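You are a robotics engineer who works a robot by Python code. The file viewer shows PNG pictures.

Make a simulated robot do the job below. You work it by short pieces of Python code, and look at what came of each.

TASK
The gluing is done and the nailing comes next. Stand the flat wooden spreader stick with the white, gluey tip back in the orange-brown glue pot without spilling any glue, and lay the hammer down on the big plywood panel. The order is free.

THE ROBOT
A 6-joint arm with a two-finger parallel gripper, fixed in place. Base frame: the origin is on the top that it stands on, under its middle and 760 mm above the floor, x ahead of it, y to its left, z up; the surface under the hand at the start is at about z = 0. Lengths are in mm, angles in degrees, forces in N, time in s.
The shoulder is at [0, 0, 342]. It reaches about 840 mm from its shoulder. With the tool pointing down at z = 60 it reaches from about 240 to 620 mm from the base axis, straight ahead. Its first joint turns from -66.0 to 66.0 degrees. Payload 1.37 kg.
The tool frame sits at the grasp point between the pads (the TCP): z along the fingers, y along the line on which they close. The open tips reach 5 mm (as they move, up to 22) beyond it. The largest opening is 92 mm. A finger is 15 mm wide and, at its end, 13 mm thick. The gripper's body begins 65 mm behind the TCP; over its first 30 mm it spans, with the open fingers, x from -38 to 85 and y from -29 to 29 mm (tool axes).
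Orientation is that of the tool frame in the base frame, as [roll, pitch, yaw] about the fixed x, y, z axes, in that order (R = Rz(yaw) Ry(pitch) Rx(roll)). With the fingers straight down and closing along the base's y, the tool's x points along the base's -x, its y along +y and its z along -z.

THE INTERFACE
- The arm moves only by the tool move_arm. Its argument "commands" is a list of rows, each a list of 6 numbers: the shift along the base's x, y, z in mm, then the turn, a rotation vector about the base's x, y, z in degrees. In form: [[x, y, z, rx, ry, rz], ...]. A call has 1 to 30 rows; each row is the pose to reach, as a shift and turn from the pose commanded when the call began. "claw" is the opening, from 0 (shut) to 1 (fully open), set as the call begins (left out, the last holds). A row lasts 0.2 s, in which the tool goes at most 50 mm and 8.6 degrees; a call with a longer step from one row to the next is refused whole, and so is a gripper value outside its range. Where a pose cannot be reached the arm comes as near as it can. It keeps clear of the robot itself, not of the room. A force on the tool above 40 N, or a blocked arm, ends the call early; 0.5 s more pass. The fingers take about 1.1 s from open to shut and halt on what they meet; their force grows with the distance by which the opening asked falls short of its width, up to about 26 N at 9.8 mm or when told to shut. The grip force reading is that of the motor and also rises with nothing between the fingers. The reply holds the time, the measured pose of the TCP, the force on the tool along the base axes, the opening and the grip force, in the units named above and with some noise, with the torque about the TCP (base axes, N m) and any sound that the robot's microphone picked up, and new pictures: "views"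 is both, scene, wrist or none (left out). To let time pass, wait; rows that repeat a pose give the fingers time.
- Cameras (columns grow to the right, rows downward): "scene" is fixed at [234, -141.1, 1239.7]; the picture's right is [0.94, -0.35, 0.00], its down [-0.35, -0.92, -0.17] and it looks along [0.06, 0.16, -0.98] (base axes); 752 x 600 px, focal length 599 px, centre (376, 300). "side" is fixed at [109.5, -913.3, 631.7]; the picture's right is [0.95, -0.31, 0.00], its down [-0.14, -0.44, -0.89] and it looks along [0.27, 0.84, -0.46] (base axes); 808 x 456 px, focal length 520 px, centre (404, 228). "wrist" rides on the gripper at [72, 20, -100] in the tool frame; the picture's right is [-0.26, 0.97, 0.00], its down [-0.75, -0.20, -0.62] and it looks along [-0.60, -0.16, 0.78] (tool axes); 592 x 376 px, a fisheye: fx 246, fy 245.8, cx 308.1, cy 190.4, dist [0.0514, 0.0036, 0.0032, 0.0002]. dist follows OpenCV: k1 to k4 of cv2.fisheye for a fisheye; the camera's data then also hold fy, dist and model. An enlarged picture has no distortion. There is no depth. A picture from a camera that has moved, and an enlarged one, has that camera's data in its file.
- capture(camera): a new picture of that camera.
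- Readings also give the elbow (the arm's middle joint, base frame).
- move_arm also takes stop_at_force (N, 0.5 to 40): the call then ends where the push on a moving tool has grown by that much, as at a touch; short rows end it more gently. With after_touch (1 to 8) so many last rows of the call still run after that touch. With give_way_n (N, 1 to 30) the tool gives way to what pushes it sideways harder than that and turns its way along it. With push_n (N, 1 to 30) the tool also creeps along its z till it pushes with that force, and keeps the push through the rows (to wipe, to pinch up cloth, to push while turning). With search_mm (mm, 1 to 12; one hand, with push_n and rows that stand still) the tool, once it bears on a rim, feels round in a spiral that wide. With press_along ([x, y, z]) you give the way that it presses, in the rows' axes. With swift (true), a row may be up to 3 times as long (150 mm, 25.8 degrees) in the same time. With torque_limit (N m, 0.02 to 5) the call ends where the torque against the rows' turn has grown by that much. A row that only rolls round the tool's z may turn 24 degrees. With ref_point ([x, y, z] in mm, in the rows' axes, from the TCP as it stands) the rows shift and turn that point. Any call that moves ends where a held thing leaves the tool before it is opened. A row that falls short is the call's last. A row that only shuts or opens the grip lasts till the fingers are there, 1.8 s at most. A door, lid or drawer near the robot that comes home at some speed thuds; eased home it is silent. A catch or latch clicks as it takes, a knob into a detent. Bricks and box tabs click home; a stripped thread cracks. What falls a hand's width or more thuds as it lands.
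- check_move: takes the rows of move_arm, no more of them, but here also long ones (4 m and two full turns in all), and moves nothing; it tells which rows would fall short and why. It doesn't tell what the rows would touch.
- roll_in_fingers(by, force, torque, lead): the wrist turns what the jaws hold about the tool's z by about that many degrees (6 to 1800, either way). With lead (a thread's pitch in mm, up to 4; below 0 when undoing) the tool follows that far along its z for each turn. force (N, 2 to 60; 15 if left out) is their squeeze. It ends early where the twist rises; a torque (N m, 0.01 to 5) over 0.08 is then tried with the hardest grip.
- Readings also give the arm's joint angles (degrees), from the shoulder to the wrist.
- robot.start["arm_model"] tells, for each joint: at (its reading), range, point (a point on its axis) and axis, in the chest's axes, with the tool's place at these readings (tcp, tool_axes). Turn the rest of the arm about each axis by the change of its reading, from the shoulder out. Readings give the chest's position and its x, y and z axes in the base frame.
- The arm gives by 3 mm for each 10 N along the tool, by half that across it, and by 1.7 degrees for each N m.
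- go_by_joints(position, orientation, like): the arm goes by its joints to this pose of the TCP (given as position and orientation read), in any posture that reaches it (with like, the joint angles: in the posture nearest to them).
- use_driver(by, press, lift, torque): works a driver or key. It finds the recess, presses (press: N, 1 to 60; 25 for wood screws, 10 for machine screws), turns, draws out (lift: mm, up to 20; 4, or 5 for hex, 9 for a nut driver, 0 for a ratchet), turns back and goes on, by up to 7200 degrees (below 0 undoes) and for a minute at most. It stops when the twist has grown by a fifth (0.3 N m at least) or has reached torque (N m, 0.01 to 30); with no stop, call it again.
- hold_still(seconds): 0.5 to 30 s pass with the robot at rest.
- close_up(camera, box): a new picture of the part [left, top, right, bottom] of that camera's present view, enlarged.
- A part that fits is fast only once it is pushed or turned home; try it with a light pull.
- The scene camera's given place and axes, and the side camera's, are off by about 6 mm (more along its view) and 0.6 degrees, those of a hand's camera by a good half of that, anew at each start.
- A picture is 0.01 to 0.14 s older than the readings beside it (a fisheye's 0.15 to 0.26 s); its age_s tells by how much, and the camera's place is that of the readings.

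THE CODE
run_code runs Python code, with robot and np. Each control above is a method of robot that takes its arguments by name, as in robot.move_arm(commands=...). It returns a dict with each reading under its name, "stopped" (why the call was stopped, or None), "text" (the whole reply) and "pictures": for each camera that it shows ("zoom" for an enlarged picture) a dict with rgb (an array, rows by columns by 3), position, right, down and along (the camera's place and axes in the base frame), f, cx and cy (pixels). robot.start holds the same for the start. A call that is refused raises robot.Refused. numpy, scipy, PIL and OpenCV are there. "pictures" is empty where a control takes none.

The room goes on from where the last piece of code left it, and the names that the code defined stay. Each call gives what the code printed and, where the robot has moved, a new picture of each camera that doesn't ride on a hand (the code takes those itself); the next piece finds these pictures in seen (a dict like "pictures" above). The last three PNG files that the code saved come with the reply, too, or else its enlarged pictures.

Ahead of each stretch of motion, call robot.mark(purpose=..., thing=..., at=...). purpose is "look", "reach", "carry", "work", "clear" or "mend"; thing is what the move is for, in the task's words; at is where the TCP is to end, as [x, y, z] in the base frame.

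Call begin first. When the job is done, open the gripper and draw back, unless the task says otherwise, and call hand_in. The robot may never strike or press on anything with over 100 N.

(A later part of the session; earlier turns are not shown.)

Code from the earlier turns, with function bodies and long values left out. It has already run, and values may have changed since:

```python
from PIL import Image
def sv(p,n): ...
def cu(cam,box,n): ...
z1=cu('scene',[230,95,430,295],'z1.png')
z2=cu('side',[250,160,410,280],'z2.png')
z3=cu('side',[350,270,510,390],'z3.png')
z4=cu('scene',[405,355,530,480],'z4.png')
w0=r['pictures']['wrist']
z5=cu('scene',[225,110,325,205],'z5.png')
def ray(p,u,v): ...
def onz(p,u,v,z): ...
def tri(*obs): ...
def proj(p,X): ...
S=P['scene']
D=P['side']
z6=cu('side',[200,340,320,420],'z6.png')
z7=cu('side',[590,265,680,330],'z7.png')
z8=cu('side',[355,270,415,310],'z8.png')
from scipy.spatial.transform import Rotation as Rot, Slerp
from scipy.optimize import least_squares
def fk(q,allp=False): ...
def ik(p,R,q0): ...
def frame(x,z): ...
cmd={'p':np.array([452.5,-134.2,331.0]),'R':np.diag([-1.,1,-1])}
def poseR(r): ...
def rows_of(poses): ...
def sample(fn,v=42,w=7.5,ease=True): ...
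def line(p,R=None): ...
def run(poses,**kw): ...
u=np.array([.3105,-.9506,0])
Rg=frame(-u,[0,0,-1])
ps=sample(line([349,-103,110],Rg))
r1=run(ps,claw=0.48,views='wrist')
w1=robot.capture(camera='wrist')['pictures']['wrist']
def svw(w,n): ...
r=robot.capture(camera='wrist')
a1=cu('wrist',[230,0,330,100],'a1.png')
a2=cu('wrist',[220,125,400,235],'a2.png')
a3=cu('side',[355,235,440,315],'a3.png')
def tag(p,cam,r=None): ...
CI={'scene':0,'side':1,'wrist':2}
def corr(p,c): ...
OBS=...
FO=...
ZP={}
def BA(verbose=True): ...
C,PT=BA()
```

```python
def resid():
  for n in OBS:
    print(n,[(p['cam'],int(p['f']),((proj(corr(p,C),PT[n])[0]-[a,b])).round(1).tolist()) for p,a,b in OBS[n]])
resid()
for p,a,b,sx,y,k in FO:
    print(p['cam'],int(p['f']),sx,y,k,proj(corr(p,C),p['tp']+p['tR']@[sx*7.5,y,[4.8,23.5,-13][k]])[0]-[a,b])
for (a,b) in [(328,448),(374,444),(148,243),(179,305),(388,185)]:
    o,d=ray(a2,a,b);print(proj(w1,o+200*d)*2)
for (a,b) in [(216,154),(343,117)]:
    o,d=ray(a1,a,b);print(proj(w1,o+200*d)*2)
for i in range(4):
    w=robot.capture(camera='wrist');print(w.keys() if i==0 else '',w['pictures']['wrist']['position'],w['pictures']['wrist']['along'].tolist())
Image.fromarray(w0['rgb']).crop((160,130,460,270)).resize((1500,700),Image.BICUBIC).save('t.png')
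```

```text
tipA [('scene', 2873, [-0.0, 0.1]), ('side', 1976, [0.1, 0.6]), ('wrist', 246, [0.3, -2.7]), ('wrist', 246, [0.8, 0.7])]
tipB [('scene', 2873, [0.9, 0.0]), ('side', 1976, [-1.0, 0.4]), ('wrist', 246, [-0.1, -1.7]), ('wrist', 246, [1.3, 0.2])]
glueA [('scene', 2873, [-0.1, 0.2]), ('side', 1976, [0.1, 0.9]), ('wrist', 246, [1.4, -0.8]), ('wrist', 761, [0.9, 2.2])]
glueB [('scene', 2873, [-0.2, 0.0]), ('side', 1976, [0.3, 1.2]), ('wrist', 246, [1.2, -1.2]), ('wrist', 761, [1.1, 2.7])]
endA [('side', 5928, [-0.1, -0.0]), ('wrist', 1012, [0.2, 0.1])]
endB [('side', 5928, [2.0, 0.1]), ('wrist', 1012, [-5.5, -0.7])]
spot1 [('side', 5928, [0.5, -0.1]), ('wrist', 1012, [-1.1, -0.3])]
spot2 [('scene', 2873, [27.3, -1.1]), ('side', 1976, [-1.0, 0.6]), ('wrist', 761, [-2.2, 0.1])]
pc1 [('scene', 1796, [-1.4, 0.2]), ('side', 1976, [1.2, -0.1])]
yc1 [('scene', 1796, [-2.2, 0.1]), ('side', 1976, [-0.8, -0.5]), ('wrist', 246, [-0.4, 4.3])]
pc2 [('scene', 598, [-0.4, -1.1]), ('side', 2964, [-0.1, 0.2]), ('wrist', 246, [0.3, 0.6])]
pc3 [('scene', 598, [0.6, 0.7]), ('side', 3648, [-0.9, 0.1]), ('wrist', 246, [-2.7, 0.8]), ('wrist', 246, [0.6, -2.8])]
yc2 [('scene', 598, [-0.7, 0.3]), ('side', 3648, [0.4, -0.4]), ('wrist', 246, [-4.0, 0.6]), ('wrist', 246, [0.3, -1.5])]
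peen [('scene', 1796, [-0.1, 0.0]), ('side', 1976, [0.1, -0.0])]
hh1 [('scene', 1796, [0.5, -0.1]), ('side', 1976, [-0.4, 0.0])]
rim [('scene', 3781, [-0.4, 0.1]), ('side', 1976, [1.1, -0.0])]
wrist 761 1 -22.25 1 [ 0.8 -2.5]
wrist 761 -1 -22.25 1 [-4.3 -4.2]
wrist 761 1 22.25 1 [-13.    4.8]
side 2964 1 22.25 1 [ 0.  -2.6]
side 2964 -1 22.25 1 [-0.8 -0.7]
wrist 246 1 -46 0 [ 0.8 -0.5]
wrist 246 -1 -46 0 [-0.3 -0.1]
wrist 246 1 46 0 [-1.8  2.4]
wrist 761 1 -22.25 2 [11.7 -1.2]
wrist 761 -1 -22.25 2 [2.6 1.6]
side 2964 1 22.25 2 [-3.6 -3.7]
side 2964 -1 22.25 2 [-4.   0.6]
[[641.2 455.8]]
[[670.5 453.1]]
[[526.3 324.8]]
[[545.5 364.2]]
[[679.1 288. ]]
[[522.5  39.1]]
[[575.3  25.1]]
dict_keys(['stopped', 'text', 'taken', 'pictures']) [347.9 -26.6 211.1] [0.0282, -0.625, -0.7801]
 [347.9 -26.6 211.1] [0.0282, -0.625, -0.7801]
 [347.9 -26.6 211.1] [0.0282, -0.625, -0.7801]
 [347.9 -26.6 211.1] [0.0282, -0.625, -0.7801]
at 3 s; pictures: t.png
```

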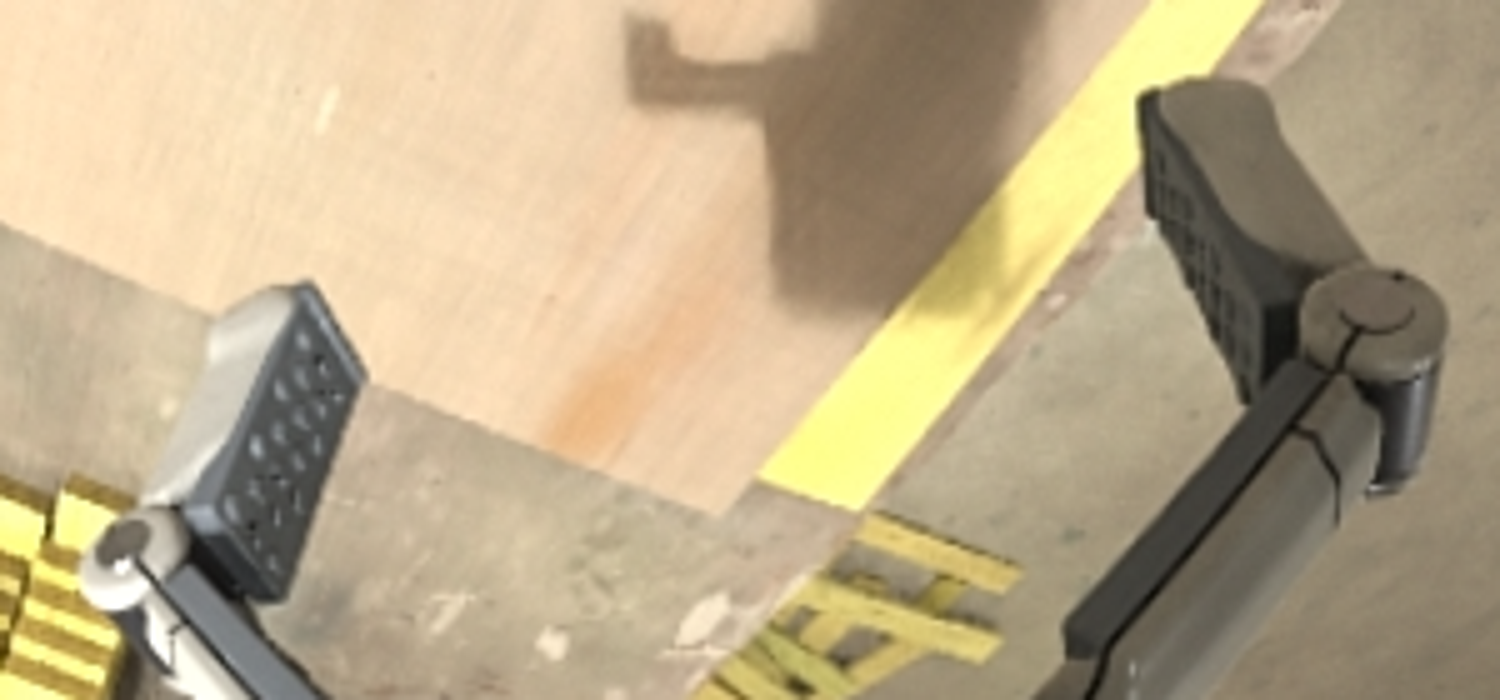

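```python
w0['k']=0
for p in (w1,a1,a2,a3): p['k']=1
NK=2
def corr(p,c):
    d=c[6*CI[p['cam']]:6*CI[p['cam']]+6]
    A=np.stack([p['right'],p['down'],p['along']],1)
    B=A@Rot.from_rotvec(np.radians(d[3:])).as_matrix()
    q=dict(p);pos=p['position']+A@d[:3]
    if p['cam']=='wrist' and 'k' in p and len(c)>18+6*p['k']:
        e=c[18+6*p['k']:24+6*p['k']];E=Rot.from_rotvec(np.radians(e[3:])).as_matrix()
        pos=p['tp']+e[:3]+E@(pos-p['tp']);B=E@B
    q['position']=pos;q['right'],q['down'],q['along']=B.T
    return q
def toolpt(p,c,v):
    e=c[18+6*p['k']:24+6*p['k']];E=Rot.from_rotvec(np.radians(e[3:])).as_matrix()
    return p['tp']+e[:3]+E@p['tR']@np.array(v)
def BA(verbose=True,sp=1.,sr=.5):
    names=list(OBS);X0=np.concatenate([tri(*OBS[n])[0] for n in names]);N=18+6*NK
    sig=np.array([4,4,8,.4,.4,.4]*2+[2.2,2.2,4,.25,.25,.25]+[sp,sp,sp,sr,sr,sr]*NK)
    def sg(p): return 0.7 if p['f']<700 else 2.0
    def f(x):
        c=x[:N];e=x[N:N+5];X=x[N+5:].reshape(-1,3);res=[c/sig,[(e[0]-5)/1.,(e[3]-7)/.5,e[4]/1.]]
        for n,Xn in zip(names,X):
            for p,u_,v_ in OBS[n]: res.append((proj(corr(p,c),Xn)[0]-[u_,v_])/sg(p))
            if n in ZP: res.append([(Xn[2]-ZP[n])/.7])
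        for p,u_,v_,sx,y,k in FO:
            res.append((proj(corr(p,c),toolpt(p,c,[sx*e[3],y+np.sign(y)*e[4],e[k]]))[0]-[u_,v_])/sg(p)/2)
        return np.concatenate(res)
    s=least_squares(f,np.r_[np.zeros(N),5,18,-15,7,0,X0],loss='soft_l1',f_scale=2)
    sd=np.sqrt(np.diag(np.linalg.inv(s.jac.T@s.jac)))
    if verbose:
        print('rms',np.sqrt(np.mean(s.fun**2)),'max',abs(s.fun).max());print(np.round(s.x[:N].reshape(-1,6),2).tolist(),s.x[N:N+5])
        for n,Xn,d in zip(names,s.x[N+5:].reshape(-1,3),sd[N+5:].reshape(-1,3)): print(n,Xn,d)
    return s.x[:N],dict(zip(names,s.x[N+5:].reshape(-1,3)))
C,PT=BA();resid()
```

```text
rms 1.232391258640449 max 13.186546358681852
[[-0.92, -0.35, -0.69, 0.01, -0.41, 0.28], [-3.38, 0.5, -0.31, 0.38, -0.0, 0.07], [3.07, -2.7, -5.9, -0.05, 0.2, -0.11], [0.12, 0.47, -0.37, 0.28, -0.26, 0.02], [0.12, -0.55, 0.38, -0.52, 0.15, 1.79]] [  4.9  23.1 -13.2   7.4   1.1]
tipA [ 409.9 -329.5   29.3] [1.5 1.7 2.2]
tipB [ 427.6 -324.1   29.8] [1.5 1.7 2.2]
glueA [ 379.1 -226.1   27.1] [1.3 1.4 2. ]
glueB [ 395.2 -221.3   28.5] [1.2 1.4 2. ]
endA [315.  -23.5  24.8] [1.2 1.4 2.1]
endB [333.  -17.8  25.4] [1.2 1.4 2.1]
spot1 [372.7 -57.   20.2] [1.1 1.3 2. ]
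spot2 [ 331.3 -114.9   20.2] [1.2 1.3 2.1]
pc1 [427.5 161.3  19.6] [1.9 2.8 3.3]
yc1 [441.8 189.3   9.8] [1.8 2.9 3.4]
pc2 [  32.  -236.6   21.1] [2.2 2.  2.3]
pc3 [ 831.3 -240.7   18.2] [2.8 2.4 3. ]
yc2 [ 854.9 -174.     9.7] [2.9 2.4 3.1]
peen [267.1 141.8  17.4] [1.8 2.7 3.3]
hh1 [310.5 107.5  18. ] [1.7 2.6 3.1]
rim [208.4 408.5 103.2] [2.4 3.9 4.1]
tipA [('scene', 2873, [-0.1, -0.0]), ('side', 1976, [0.8, 0.0]), ('wrist', 246, [0.1, -0.4]), ('wrist', 246, [0.0, 0.1])]
tipB [('scene', 2873, [0.1, 0.3]), ('side', 1976, [-1.1, -0.1]), ('wrist', 246, [-0.2, 0.3]), ('wrist', 246, [0.3, -0.2])]
glueA [('scene', 2873, [-0.7, -0.3]), ('side', 1976, [0.3, 0.5]), ('wrist', 246, [0.2, 0.2]), ('wrist', 761, [-0.3, 0.6])]
glueB [('scene', 2873, [-0.6, -0.6]), ('side', 1976, [0.5, 1.1]), ('wrist', 246, [0.3, -0.3]), ('wrist', 761, [0.3, 1.2])]
endA [('side', 5928, [-1.6, -0.2]), ('wrist', 1012, [1.1, 0.3])]
endB [('side', 5928, [1.8, 0.1]), ('wrist', 1012, [-1.2, -0.3])]
spot1 [('side', 5928, [-1.6, 0.3]), ('wrist', 1012, [1.5, 0.5])]
spot2 [('scene', 2873, [26.4, -0.7]), ('side', 1976, [-1.2, 0.4]), ('wrist', 761, [-2.1, -0.5])]
pc1 [('scene', 1796, [-1.3, 0.2]), ('side', 1976, [1.2, -0.1])]
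yc1 [('scene', 1796, [-1.0, -0.5]), ('side', 1976, [0.6, -0.6]), ('wrist', 246, [-0.3, 0.0])]
pc2 [('scene', 598, [-0.5, 0.0]), ('side', 2964, [0.7, 0.2]), ('wrist', 246, [-0.2, 0.1])]
pc3 [('scene', 598, [0.5, 1.1]), ('side', 3648, [-0.6, -0.2]), ('wrist', 246, [0.4, 0.4]), ('wrist', 246, [-0.1, -0.5])]
yc2 [('scene', 598, [-0.7, -0.1]), ('side', 3648, [0.8, -0.0]), ('wrist', 246, [-0.3, -0.3]), ('wrist', 246, [0.4, 0.1])]
peen [('scene', 1796, [-0.3, 0.1]), ('side', 1976, [0.3, -0.0])]
hh1 [('scene', 1796, [0.4, -0.1]), ('side', 1976, [-0.3, 0.0])]
rim [('scene', 3781, [-0.4, 0.1]), ('side', 1976, [0.8, -0.0])]
at 3 s; pictures: none, as the robot has not moved
```

```python
OBS['spot2']=OBS['spot2'][1:]
C,PT=BA(sr=1.)
o=toolpt(w1,C,[0,0,0]);Rt=np.stack([toolpt(w1,C,e)-o for e in np.eye(3)],1)
for n in ['endA','endB','glueA','glueB','tipA','tipB','spot1','spot2']: print(n,Rt.T@(PT[n]-o))
def circ(c,r): 
    t=np.linspace(0,2*np.pi,360);return np.array(c)+r*np.stack([np.cos(t),np.sin(t),0*t],1)
z5c=corr(z5,C);z2c=corr(z2,C);z1c=corr(z1,C)
def fitc(obs,x0):
    def f(x):
        return [np.linalg.norm(onz(p,a,b,x[2])[:2]-x[:2])-x[3] for p,a,b in obs]
    s=least_squares(f,x0);return s.x,s.fun
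print('rim',fitc([(z5c,350,99),(z5c,174,280),(z5c,539,260),(z5c,480,141),(z5c,245,137),(z5c,212,380),(z5c,350,441),(z5c,490,378),(z2c,161,93),(z2c,330,78),(z2c,245,55),(z2c,247,116)],[208,408,103,55]))
print('base',fitc([(z5c,405,533),(z5c,340,517),(z5c,480,514),(z5c,530,464),(z5c,552,400),(z2c,255,254),(z2c,215,249),(z2c,300,245),(z2c,328,222),(z2c,192,232)],[208,408,0,45]))
for z in (20,30,40,50):
    pts=np.array([onz(z5c,a,b,z) for a,b in [(395,226),(320,248),(270,300),(252,360),(470,247),(510,283)]])
    s=least_squares(lambda x:np.linalg.norm(pts[:,:2]-x[:2],axis=1)-x[2],[208,408,45]);print('glue',z,s.x)
```

```text
rms 0.5238254291643153 max 2.0262934649948106
[[-1.15, -0.58, -1.06, -0.01, -0.43, 0.19], [-2.11, 0.18, 0.38, 0.36, -0.08, -0.0], [3.3, -2.51, -5.7, 0.04, 0.1, -0.05], [-0.02, 0.37, -0.31, 0.34, -0.36, 0.23], [0.19, -0.48, 0.3, -0.72, 0.11, 2.03]] [  5.   23.1 -13.1   7.4   1.1]
tipA [ 410.2 -329.3   29.5] [1.6 1.8 2.2]
tipB [ 427.9 -323.8   30. ] [1.6 1.8 2.3]
glueA [ 379.2 -226.    27.3] [1.3 1.6 2. ]
glueB [ 395.3 -221.1   28.7] [1.3 1.6 2. ]
endA [315.  -23.8  24.9] [1.2 1.5 2.1]
endB [332.9 -18.1  25.5] [1.2 1.5 2.1]
spot1 [372.6 -57.1  20.3] [1.2 1.4 2. ]
spot2 [ 332.  -115.1   20.4] [1.2 1.4 2.1]
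pc1 [427.  161.7  19.3] [1.9 3.  3.3]
yc1 [441.3 189.8   9.4] [1.9 3.2 3.5]
pc2 [  32.4 -237.2   21.3] [2.2 2.1 2.4]
pc3 [ 831.3 -239.7   18.4] [2.9 2.5 3.1]
yc2 [ 854.8 -173.     9.9] [3.  2.5 3.2]
peen [266.6 141.9  17.1] [1.8 2.9 3.4]
hh1 [310.1 107.7  17.8] [1.7 2.8 3.2]
rim [207.3 408.9 102.7] [2.4 4.2 4.3]
endA [86.7 -6.8 85.2]
endB [85.9 11.9 84.4]
glueA [-125.3  -16.1   85.3]
glueB [-126.2    0.7   83.8]
tipA [-232.9  -22.6   84.3]
tipB [-233.9   -4.1   83.7]
spot1 [35.7 35.9 90. ]
spot2 [ -4.8 -22.3  90.9]
rim (array([206.9, 408.9, 103.1,  58.1]), array([-0.1,  0.2,  0.6, -0. ,  0.2,  0.4,  0.2, -0.5, -0.1,  0.4, -0.7,
       -0.7]))
base (array([206.6, 408.4,  -5.4,  48.7]), array([ 0.1,  0.2,  0.1, -0.6,  0.3,  0.4, -0.9,  0.3, -0.2,  0.3]))
glue 20 [206.  413.4  48. ]
glue 30 [206.2 408.8  47.6]
glue 40 [206.4 404.3  47.2]
glue 50 [206.6 399.8  46.8]
at 3 s; pictures: none, as the robot has not moved
```

```python
Rg2=Rot.from_euler('z',-2.6,degrees=True).as_matrix()@Rg
pg=cmd['p']+Rg[:,1]*(-1.7)+Rg[:,0]*4;pg[2]=54
r2=run(sample(line(pg,Rg2),v=25))
w2=tag(robot.capture(camera='wrist')['pictures']['wrist'],'wrist',r2);w2['k']=2
svw(w2,'w2.png')
b2=tag(cu('wrist',[220,110,400,235],'b2.png'),'wrist',r2);b2['k']=2
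b3=tag(cu('side',[360,268,435,325],'b3.png'),'side',r2);b3['k']=2
print(cmd['p'])
```

```text
clock: 3.8
position: [346.9, -99.6, 53.6]
orientation: [-179.9, 0.1, 105.4]
force: [-0.1, 0.0, -0.4]
moment: [0.01, 0.01, 0.02]
width: 44.5
grasp_force: 0.1
joint angles: [16.0, 54.3, 0.0, 121.3, -1.7, 4.4, 60.2]
elbow: [297.3, -86.3, 527.3]
joints allow a turn about the tool's z of: [120.0, -240.0]
chest position: [0.2, 0.0, 341.9]
chest axes: [[1.0, 0.0, 0.0], [0.0, 1.0, 0.0], [0.0, 0.0, 1.0]]
b2.png (592, 592, 3) {'position': array([346.2, -25.4, 153.2]), 'right': array([ 1.,  0., -0.]), 'down': array([ 0. , -0.8,  0.6]), 'along': array([ 0. , -0.6, -0.8]), 'f': 753.6, 'cx': 289.0, 'cy': 356.5, 'age_s': 0.233}
b3.png (456, 808, 3) {'position': array([ 109.5, -913.3,  631.7]), 'right': array([ 1. , -0.3,  0. ]), 'down': array([-0.1, -0.4, -0.9]), 'along': array([ 0.3,  0.8, -0.5]), 'f': 4160.6, 'cx': 456.0, 'cy': -320.0, 'age_s': 0.106}
[346.1 -99.7  54. ]
at 4 s; pictures: scene, side, w2.png, b2.png, b3.png
```

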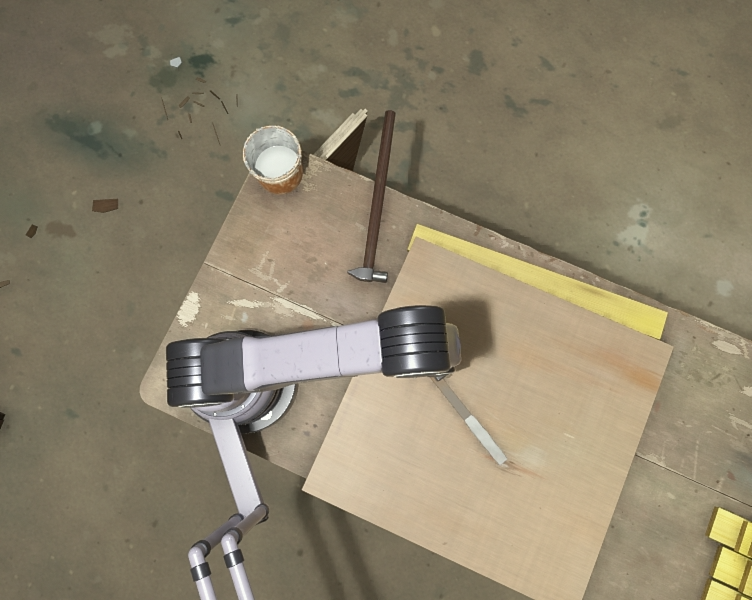

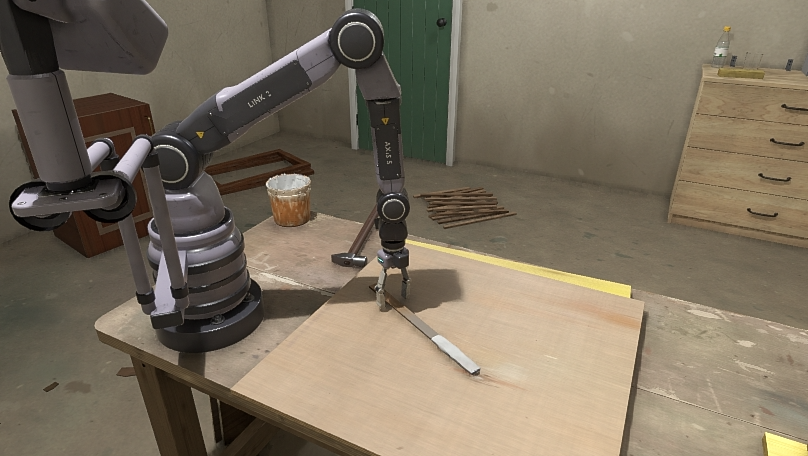

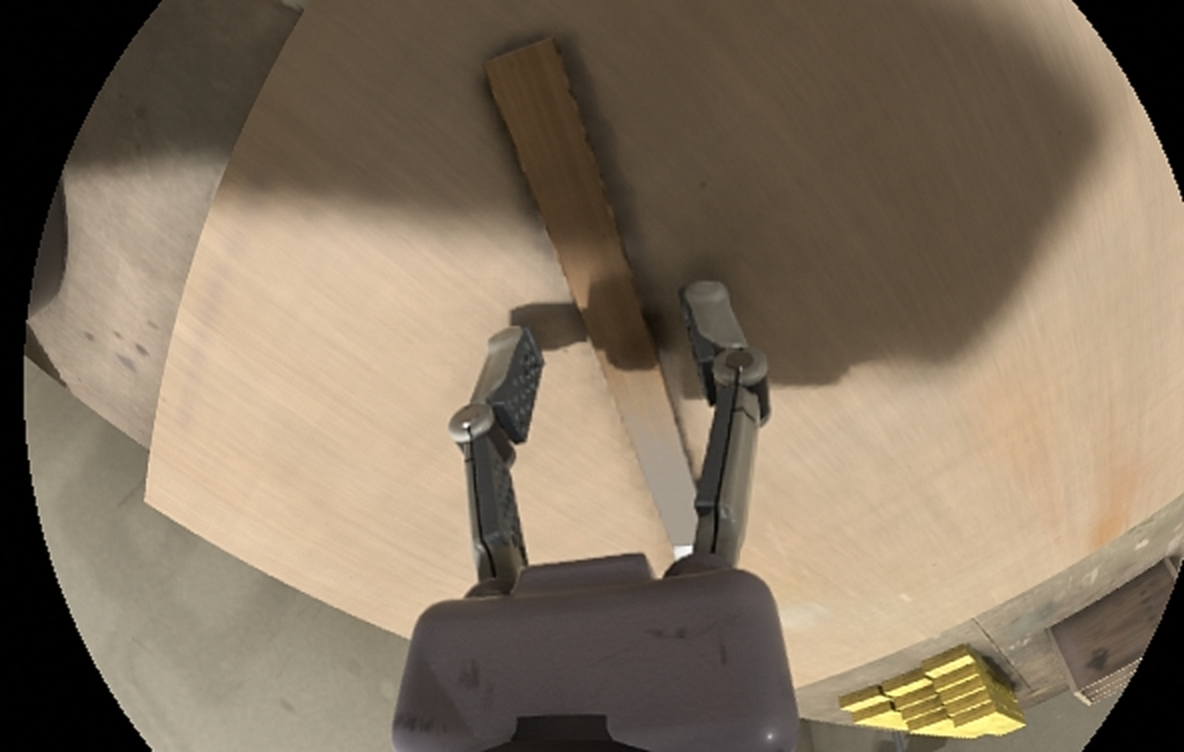

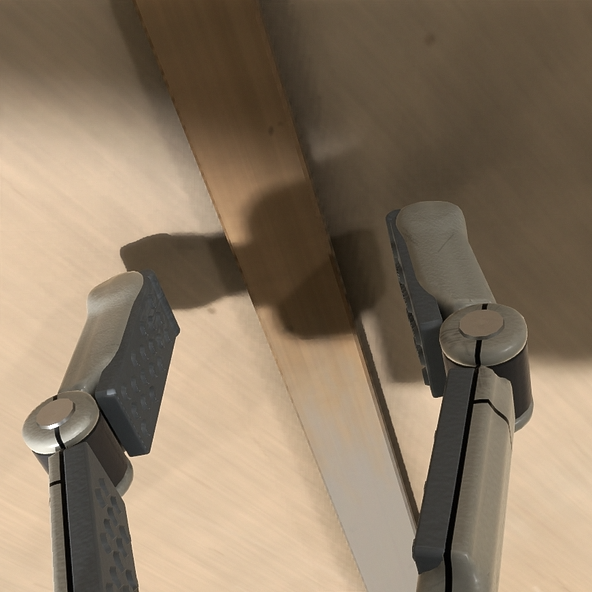

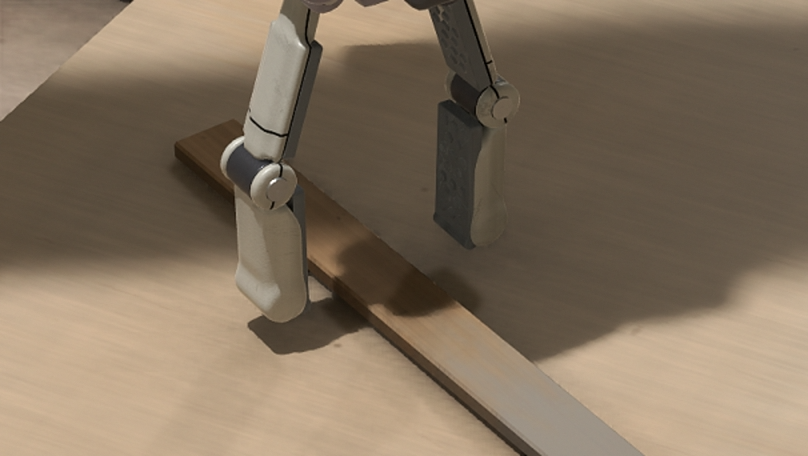

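```python
NK=3
OBS['spot1'].append((b2,430,39));OBS['spot2'].append((b2,212,311));OBS['spot2'].append((b3,338,344))
OBS['endA'].append((w2,484/2,63/2));OBS['endB'].append((w2,553/2,37/2));OBS['pc2'].append((w2,145/2,501/2));OBS['glueA'].append((w2,674/2,547/2))
FO+= [(b3,433,219,1,22.25,1),(b3,468,249,-1,22.25,1),(b3,438,100,1,22.25,2),(b3,474,125,-1,22.25,2)]
C,PT=BA(sr=1.)
o=toolpt(w2,C,[0,0,0]);Rt=np.stack([toolpt(w2,C,e)-o for e in np.eye(3)],1)
for n in ['endA','endB','glueA','glueB','tipA','tipB','spot1','spot2']: print(n,Rt.T@(PT[n]-o))
```

```text
rms 0.5199482019503289 max 2.0065893027478046
[[-1.2, -0.51, -1.15, -0.02, -0.41, 0.18], [-2.49, 0.09, 0.28, 0.34, -0.05, -0.06], [3.06, -2.52, -5.78, 0.02, 0.14, -0.06], [0.01, 0.36, -0.3, 0.28, -0.4, 0.21], [0.58, -0.89, 0.2, -0.76, 0.07, 2.01], [-0.38, 0.37, 0.09, 0.03, 0.28, 0.36]] [  5.   23.  -13.2   7.4   1.3]
tipA [ 410.4 -329.7   29.8] [1.4 1.5 2. ]
tipB [ 428.2 -324.3   30.3] [1.4 1.5 2. ]
glueA [ 379.5 -226.4   27.2] [1.1 1.3 1.7]
glueB [ 395.6 -221.5   28.8] [1.1 1.3 1.8]
endA [315.3 -24.2  24.8] [0.9 1.1 1.7]
endB [333.1 -18.6  25.5] [0.9 1.1 1.8]
spot1 [373.  -57.6  20.4] [0.9 1.  1.7]
spot2 [ 332.7 -115.5   20.9] [0.9 1.  1.6]
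pc1 [427.3 161.3  19.2] [1.8 2.7 3.1]
yc1 [441.6 189.4   9.3] [1.7 2.8 3.2]
pc2 [  32.8 -237.8   21.2] [1.9 1.8 2.1]
pc3 [ 831.5 -240.1   18.9] [2.7 2.3 2.8]
yc2 [ 855.1 -173.4   10.4] [2.7 2.3 2.9]
peen [266.9 141.5  16.8] [1.6 2.7 3.1]
hh1 [310.4 107.3  17.6] [1.5 2.5 2.9]
rim [207.5 408.7 102.1] [2.3 3.8 4. ]
endA [80.7 -9.4 29. ]
endB [81.3  9.2 28.2]
glueA [-131.4   -2.6   26.5]
glueB [-131.    14.2   24.8]
tipA [-239.2   -0.9   23.9]
tipB [-238.7   17.6   23.3]
spot1 [32.8 37.  33.1]
spot2 [-11.9 -17.5  32.9]
at 4 s; pictures: none, as the robot has not moved
```

```python
Rg3=Rot.from_euler('z',1.2,degrees=True).as_matrix()@Rg2
pg=cmd['p']+Rg2[:,1]*1.8;pg[2]=46
r=run(sample(line(pg,Rg3),v=5,ease=False),stop_at_force=5)
r3=run([(cmd['p'].copy(),cmd['R'].copy())],claw=0.0)
w3=tag(robot.capture(camera='wrist')['pictures']['wrist'],'wrist',r3)
svw(w3,'w3.png')
c3=tag(cu('side',[360,275,435,325],'c3.png'),'side',r3)
```

```text
clock: 4.7
position: [348.3, -99.0, 47.3]
orientation: [-179.9, 0.2, 106.5]
force: [0.7, -0.1, 0.3]
moment: [-0.02, -0.04, 0.01]
width: 44.5
grasp_force: 0.1
joint angles: [15.9, 55.6, 0.0, 120.6, -2.0, 3.9, 59.6]
elbow: [303.3, -83.1, 518.9]
joints allow a turn about the tool's z of: [120.0, -240.0]
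chest position: [0.2, 0.0, 341.9]
chest axes: [[1.0, 0.0, 0.0], [0.0, 1.0, 0.0], [0.0, 0.0, 1.0]]
clock: 5.7
position: [348.5, -99.9, 49.0]
orientation: [180.0, 0.2, 106.5]
force: [-0.1, 0.4, 3.4]
mean force: [-0.14, 0.34, 1.97]
moment: [0.05, -0.02, 0.01]
width: 19.4
grasp_force: 26.2
joint angles: [15.9, 55.4, 0.0, 120.6, -1.5, 4.0, 59.1]
elbow: [303.0, -87.3, 522.4]
joints allow a turn about the tool's z of: [120.0, -240.0]
chest position: [0.2, 0.0, 341.9]
chest axes: [[1.0, 0.0, 0.0], [0.0, 1.0, 0.0], [0.0, 0.0, 1.0]]
c3.png (456, 808, 3) {'position': array([ 109.5, -913.3,  631.7]), 'right': array([ 1. , -0.3,  0. ]), 'down': array([-0.1, -0.4, -0.9]), 'along': array([ 0.3,  0.8, -0.5]), 'f': 4743.1, 'cx': 463.3, 'cy': -428.6, 'age_s': 0.065}
at 6 s; pictures: scene, side, w3.png, c3.png
```

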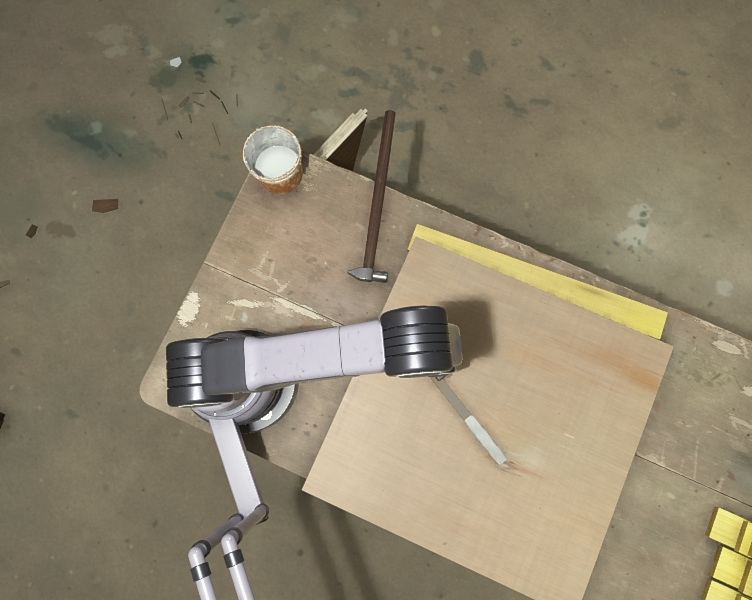

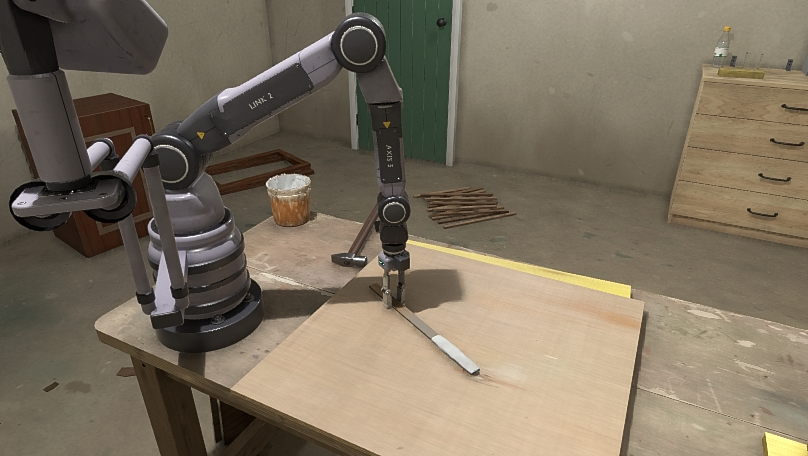

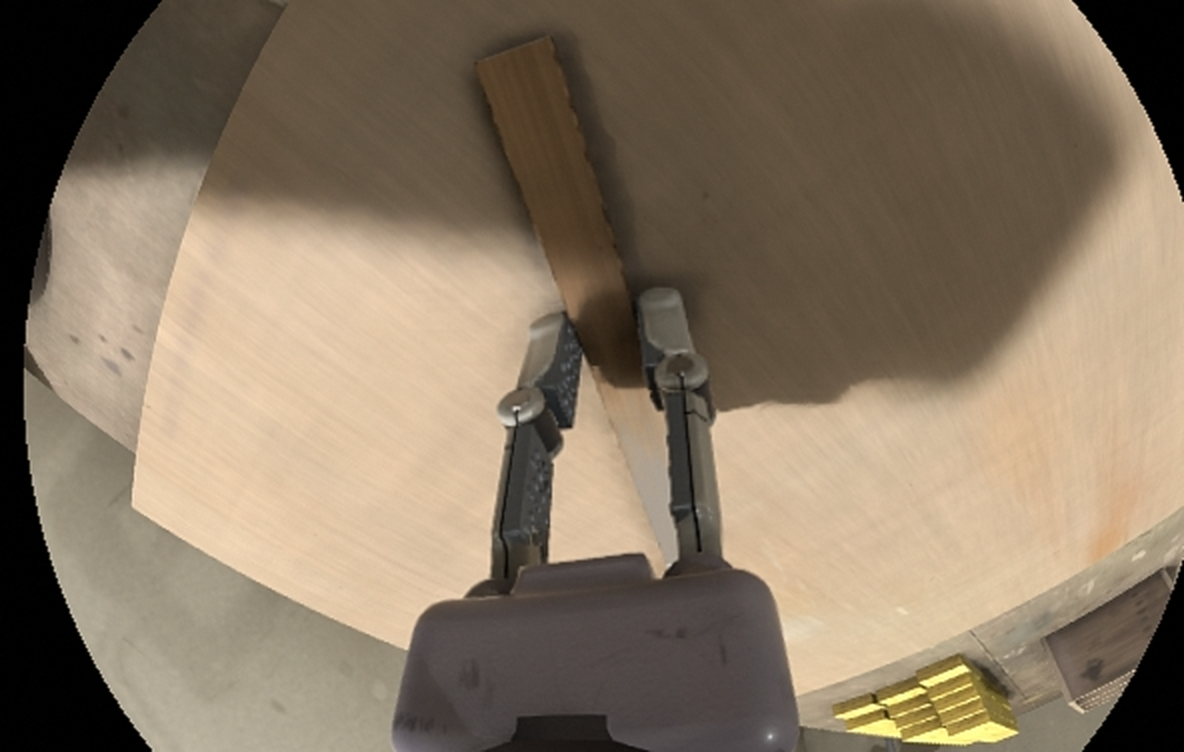

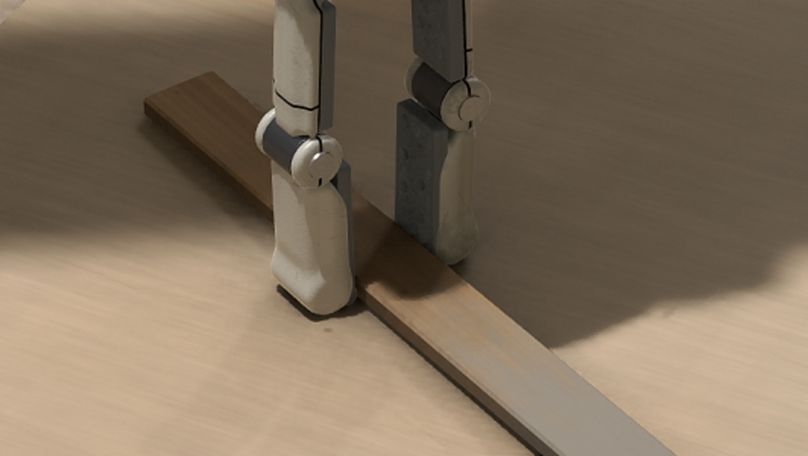

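```python
robot.mark(purpose='carry',thing='spreader stick',at=[190,462,243])
r4=run(sample(line(cmd['p']+[0,8,75]),v=28))
w4=tag(robot.capture(camera='wrist')['pictures']['wrist'],'wrist',r4)
svw(w4,'w4.png')
c4=tag(cu('side',[350,215,510,375],'c4.png'),'side',r4)
c5=tag(cu('side',[360,235,435,290],'c5.png'),'side',r4)
```

```text
clock: 6.9
position: [347.6, -91.2, 121.2]
orientation: [-179.9, 0.2, 106.5]
force: [0.4, -0.5, 0.2]
moment: [0.06, 0.02, -0.02]
width: 19.4
grasp_force: 25.9
joint angles: [14.7, 43.1, 0.0, 124.0, -0.4, 13.0, 59.2]
elbow: [257.2, -65.6, 585.0]
joints allow a turn about the tool's z of: [110.0, -230.0]
chest position: [0.2, 0.0, 341.9]
chest axes: [[1.0, 0.0, 0.0], [0.0, 1.0, 0.0], [0.0, 0.0, 1.0]]
c4.png (456, 808, 3) {'position': array([ 109.5, -913.3,  631.7]), 'right': array([ 1. , -0.3,  0. ]), 'down': array([-0.1, -0.4, -0.9]), 'along': array([ 0.3,  0.8, -0.5]), 'f': 1482.2, 'cx': 329.9, 'cy': 37.0, 'age_s': 0.059}
c5.png (456, 808, 3) {'position': array([ 109.5, -913.3,  631.7]), 'right': array([ 1. , -0.3,  0. ]), 'down': array([-0.1, -0.4, -0.9]), 'along': array([ 0.3,  0.8, -0.5]), 'f': 4311.9, 'cx': 457.9, 'cy': -58.0, 'age_s': 0.059}
at 7 s; pictures: scene, side, w4.png, c4.png, c5.png
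```

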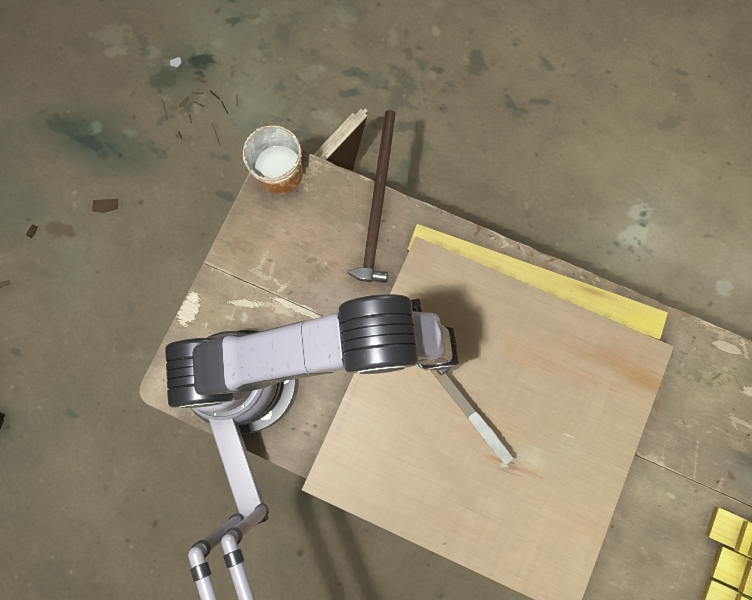

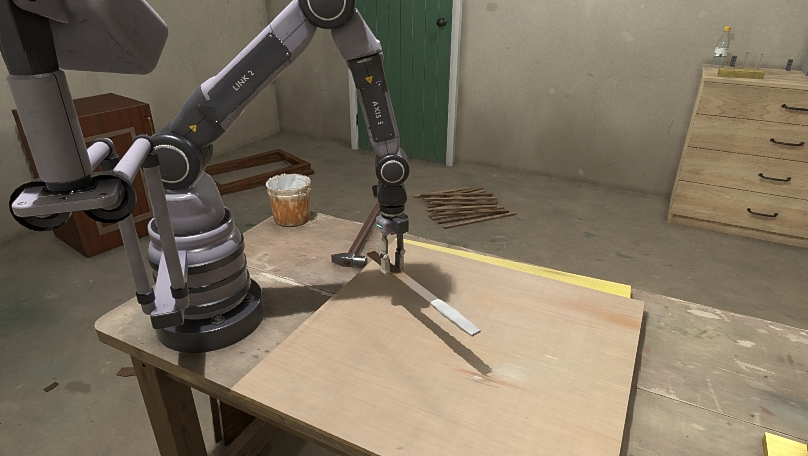

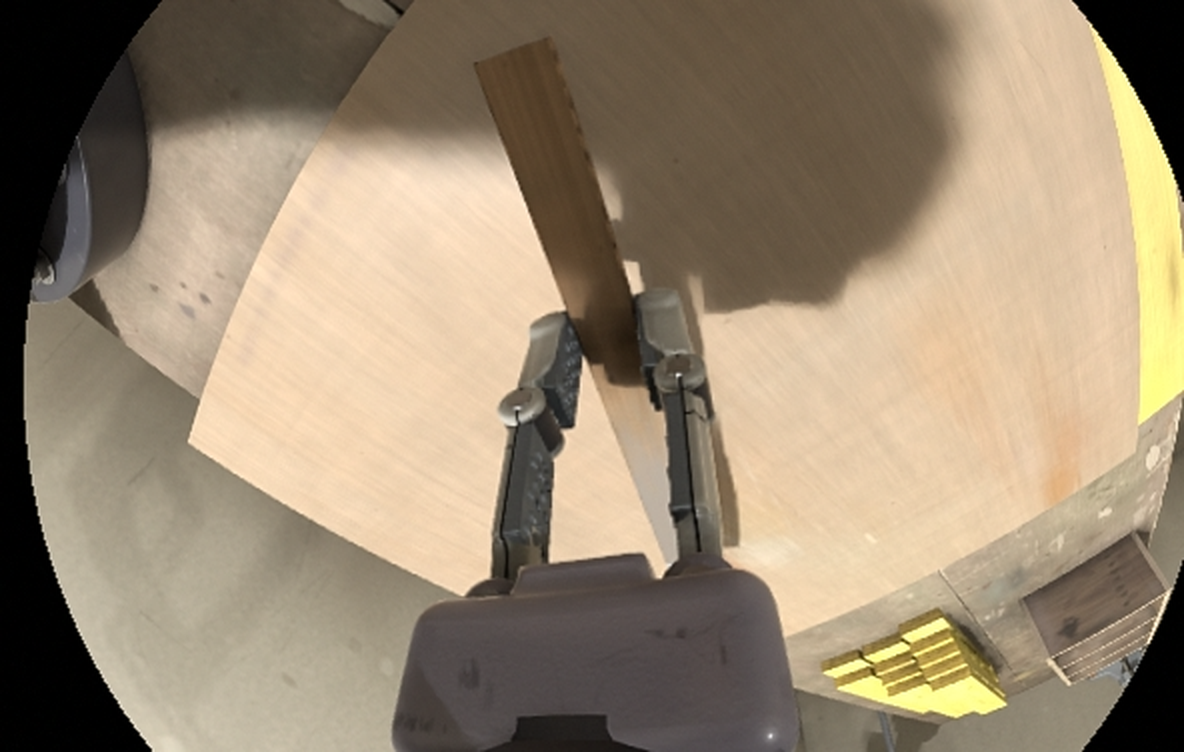

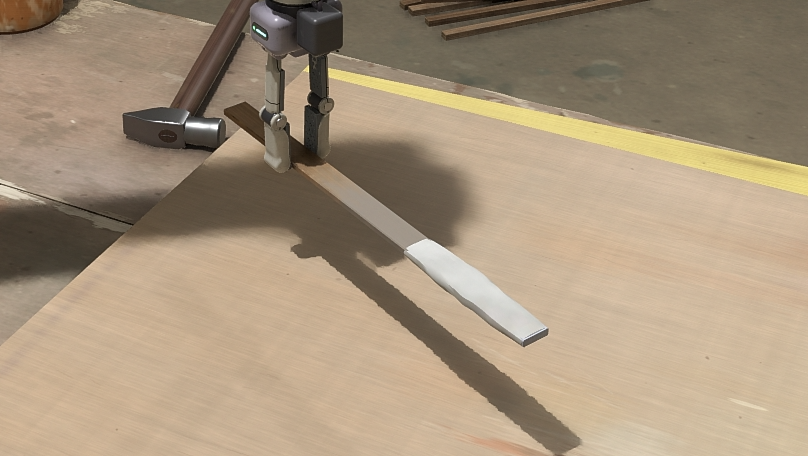

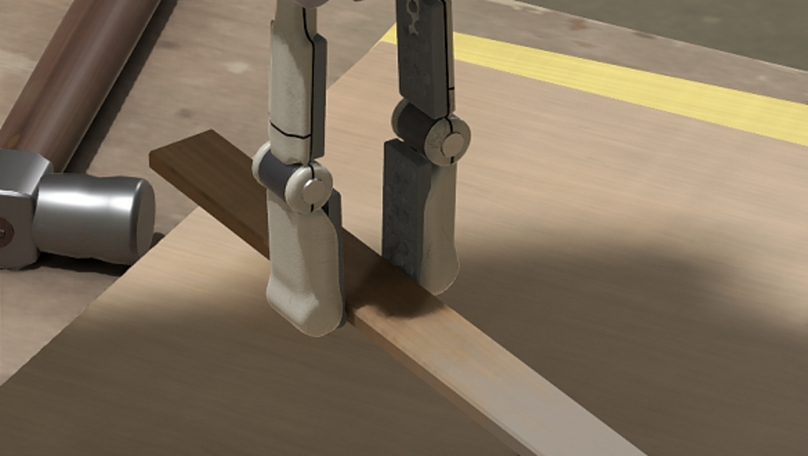

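```python
c6=tag(cu('scene',[450,390,540,480],'c6.png'),'scene',r4)
TIP=np.array([-239.,2,20])
POT=np.array([207.,408.5,0])
def potR(az,lean):
    h=np.array([np.cos(np.radians(az)),np.sin(np.radians(az)),0]);l=np.radians(lean)
    return frame(np.array([0,0,1])*np.cos(l)+h*np.sin(l),h*np.cos(l)-np.array([0,0,1])*np.sin(l)),h
Rp,hh=potR(108,11)
pp=POT+hh*12+[0,0,145]-Rp@TIP
def bez(pts,R1,rs=lambda s:s):
    pts=[cmd['p'].copy()]+[np.array(p,float) for p in pts];sl=Slerp([0,1],Rot.from_matrix([cmd['R'],R1]))
    def fn(s):
        a=pts
        while len(a)>1: a=[x*(1-s)+y*s for x,y in zip(a[:-1],a[1:])]
        return a[0],sl(float(np.clip(rs(s),0,1))).as_matrix()
    return fn
ps=sample(bez([[365,-70,300],[380,290,440],pp],Rp),v=38,w=5.5)
print(len(ps),pp)
q=np.array(r4['joint angles'])
for p,R in ps:
    q=ik(p,R,q);print(p,'tip',p+R@TIP,'q',q)
print(robot.check_move(commands=rows_of(ps))['text'])
```

```text
c6.png (600, 752, 3) {'position': array([ 234. , -141.1, 1239.7]), 'right': array([ 0.9, -0.4,  0. ]), 'down': array([-0.3, -0.9, -0.2]), 'along': array([ 0.1,  0.2, -1. ]), 'f': 3991.6, 'cx': -417.3, 'cy': -600.0, 'age_s': 0.085}
20 [193.4 444.  383.4]
[349.7 -87.6 140.5] tip [ 420.1 -314.6  108.5] q [ 15.4  40.4  -0.  122.9   7.7  18.5  50.5]
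[352.8 -74.7 174.4] tip [ 422.3 -298.   121.1] q [ 15.6  36.1  -0.  120.7  14.4  28.3  44.6]
[355.3 -55.8 205.4] tip [ 423.4 -273.8  132.2] q [ 14.8  32.7  -0.  118.7  18.4  37.   42.8]
[356.8 -32.5 233.3] tip [ 423.2 -244.   141.8] q [ 13.3  29.9  -0.  116.9  21.8  44.5  42.6]
[357.4  -6.1 258.4] tip [ 421.6 -210.2  150.1] q [ 11.3  27.6  -0.  115.5  25.2  50.7  43.3]
[356.9  22.5 281. ] tip [ 418.8 -173.4  157.2] q [  8.8  25.8  -0.  114.3  28.7  55.8  44.5]
[355.3  52.6 301.3] tip [ 414.7 -134.2  163.1] q [  6.1  24.2  -0.  113.4  32.4  59.9  45.9]
[352.6  84.  319.5] tip [409.1 -93.2 168.1] q [  3.   22.9  -0.  112.8  36.3  63.1  47.5]
[348.6 116.3 335.8] tip [402.  -50.5 172. ] q [ -0.3  21.9  -0.  112.4  40.6  65.4  49.1]
[343.2 149.3 350.3] tip [393.3  -6.6 175.1] q [ -3.8  21.1  -0.  112.2  45.1  66.9  50.5]
[336.3 182.8 362.9] tip [383.   38.5 177.1] q [ -7.5  20.6   0.  112.2  49.9  67.7  51.6]
[327.7 216.5 373.6] tip [370.7  84.4 178.1] q [-11.4  20.3   0.  112.5  55.1  67.9  52.3]
[317.3 250.3 382.4] tip [356.4 131.  178. ] q [-15.5  20.2   0.  113.   60.6  67.5  52.3]
[304.8 283.8 389.2] tip [339.9 178.1 176.8] q [-19.8  20.4   0.  113.7  66.6  66.7  51.6]
[290.1 316.8 393.7] tip [320.9 225.1 174.3] q [-24.3  20.9   0.  114.6  73.1  65.8  50. ]
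[272.9 348.8 396. ] tip [299.2 271.8 170.3] q [-29.   21.7   0.  115.8  80.3  64.8  47.3]
[253.1 379.3 395.6] tip [274.7 317.4 164.9] q [-33.8  22.9   0.  117.2  88.1  64.2  43.4]
[230.6 407.8 392.6] tip [247.4 361.3 158. ] q [-38.8  24.4   0.  118.8  96.4  64.3  38.5]
[205.5 433.5 386.9] tip [217.5 402.5 149.4] q [-43.9  26.4   0.  120.5 105.1  65.4  32.7]
[193.4 444.  383.4] tip [203.3 419.9 145. ] q [-46.2  27.5  -0.  121.4 109.   66.2  29.9]
every row is in reach
at 7 s; pictures: scene, side, c6.png
```

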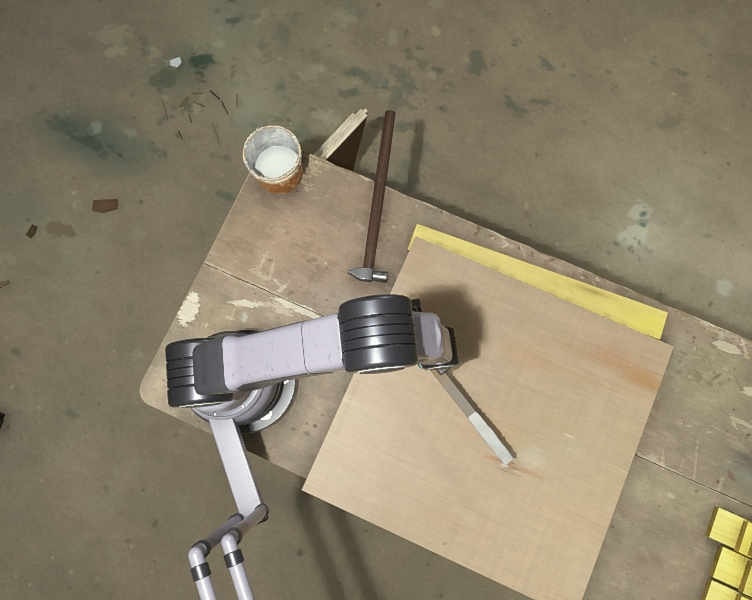

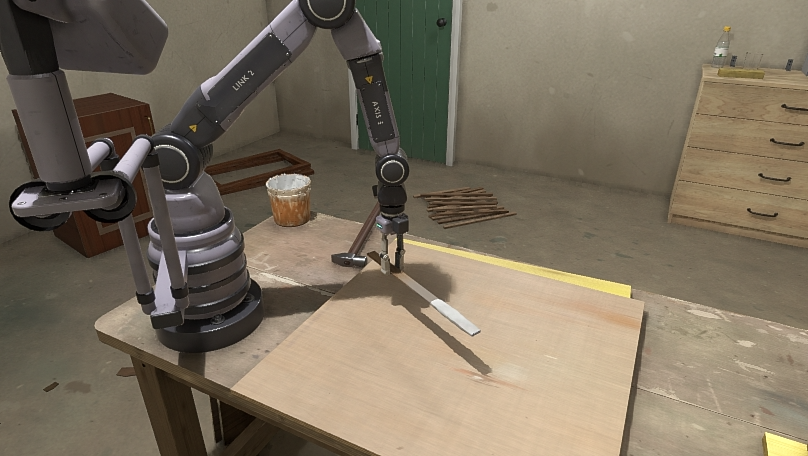

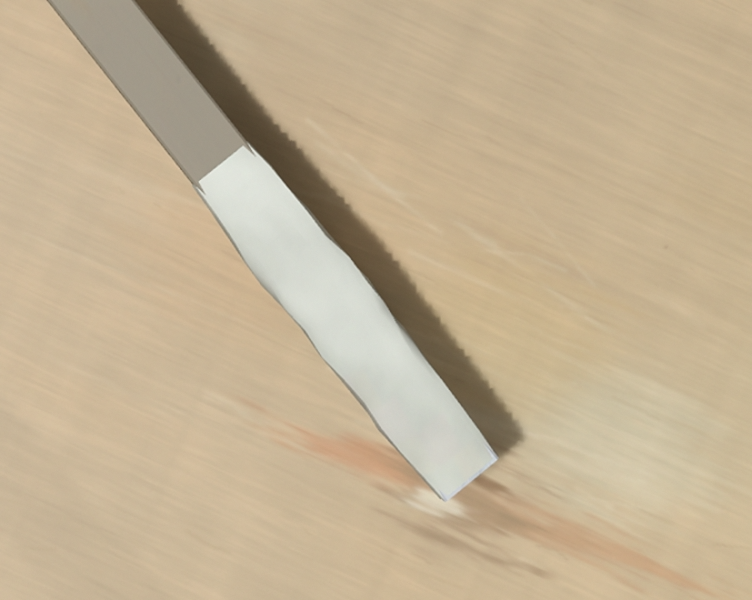

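```python
tA=tri((corr(c6,C),445,500),(corr(c4,C),523,342));tB=tri((corr(c6,C),496,458),(corr(c4,C),548,329))
print(tA,tB,poseR(r4).T@((tA[0]+tB[0])/2-r4['position']))
r5=run(ps)
w5=tag(robot.capture(camera='wrist')['pictures']['wrist'],'wrist',r5)
svw(w5,'w5.png')
d1=tag(cu('side',[220,20,380,235],'d1.png'),'side',r5)
d2=tag(cu('scene',[200,60,345,205],'d2.png'),'scene',r5)
```

```text
(array([ 409.2, -322.4,  102.4]), [0.2, 0.2]) (array([ 426.8, -317. ,  103. ]), [0.3, 0.3]) [-239.     2.6   19.3]
clock: 11.4
position: [195.1, 444.5, 381.8]
orientation: [-179.9, -78.7, 108.0]
force: [-0.1, -0.4, 0.1]
moment: [-0.03, -0.04, -0.03]
width: 19.4
grasp_force: 26.0
joint angles: [-46.2, 27.6, 0.0, 121.0, 108.8, 66.0, 30.2]
elbow: [132.7, 138.4, 648.3]
joints allow a turn about the tool's z of: [140.0, -200.0]
chest position: [0.2, 0.0, 341.9]
chest axes: [[1.0, 0.0, 0.0], [0.0, 1.0, 0.0], [0.0, 0.0, 1.0]]
d1.png (456, 808, 3) {'position': array([ 109.5, -913.3,  631.7]), 'right': array([ 1. , -0.3,  0. ]), 'down': array([-0.1, -0.4, -0.9]), 'along': array([ 0.3,  0.8, -0.5]), 'f': 1103.0, 'cx': 624.6, 'cy': 441.2, 'age_s': 0.09}
d2.png (600, 752, 3) {'position': array([ 234. , -141.1, 1239.7]), 'right': array([ 0.9, -0.4,  0. ]), 'down': array([-0.3, -0.9, -0.2]), 'along': array([ 0.1,  0.2, -1. ]), 'f': 2477.5, 'cx': 804.3, 'cy': 993.1, 'age_s': 0.116}
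at 11 s; pictures: scene, side, w5.png, d1.png, d2.png
```

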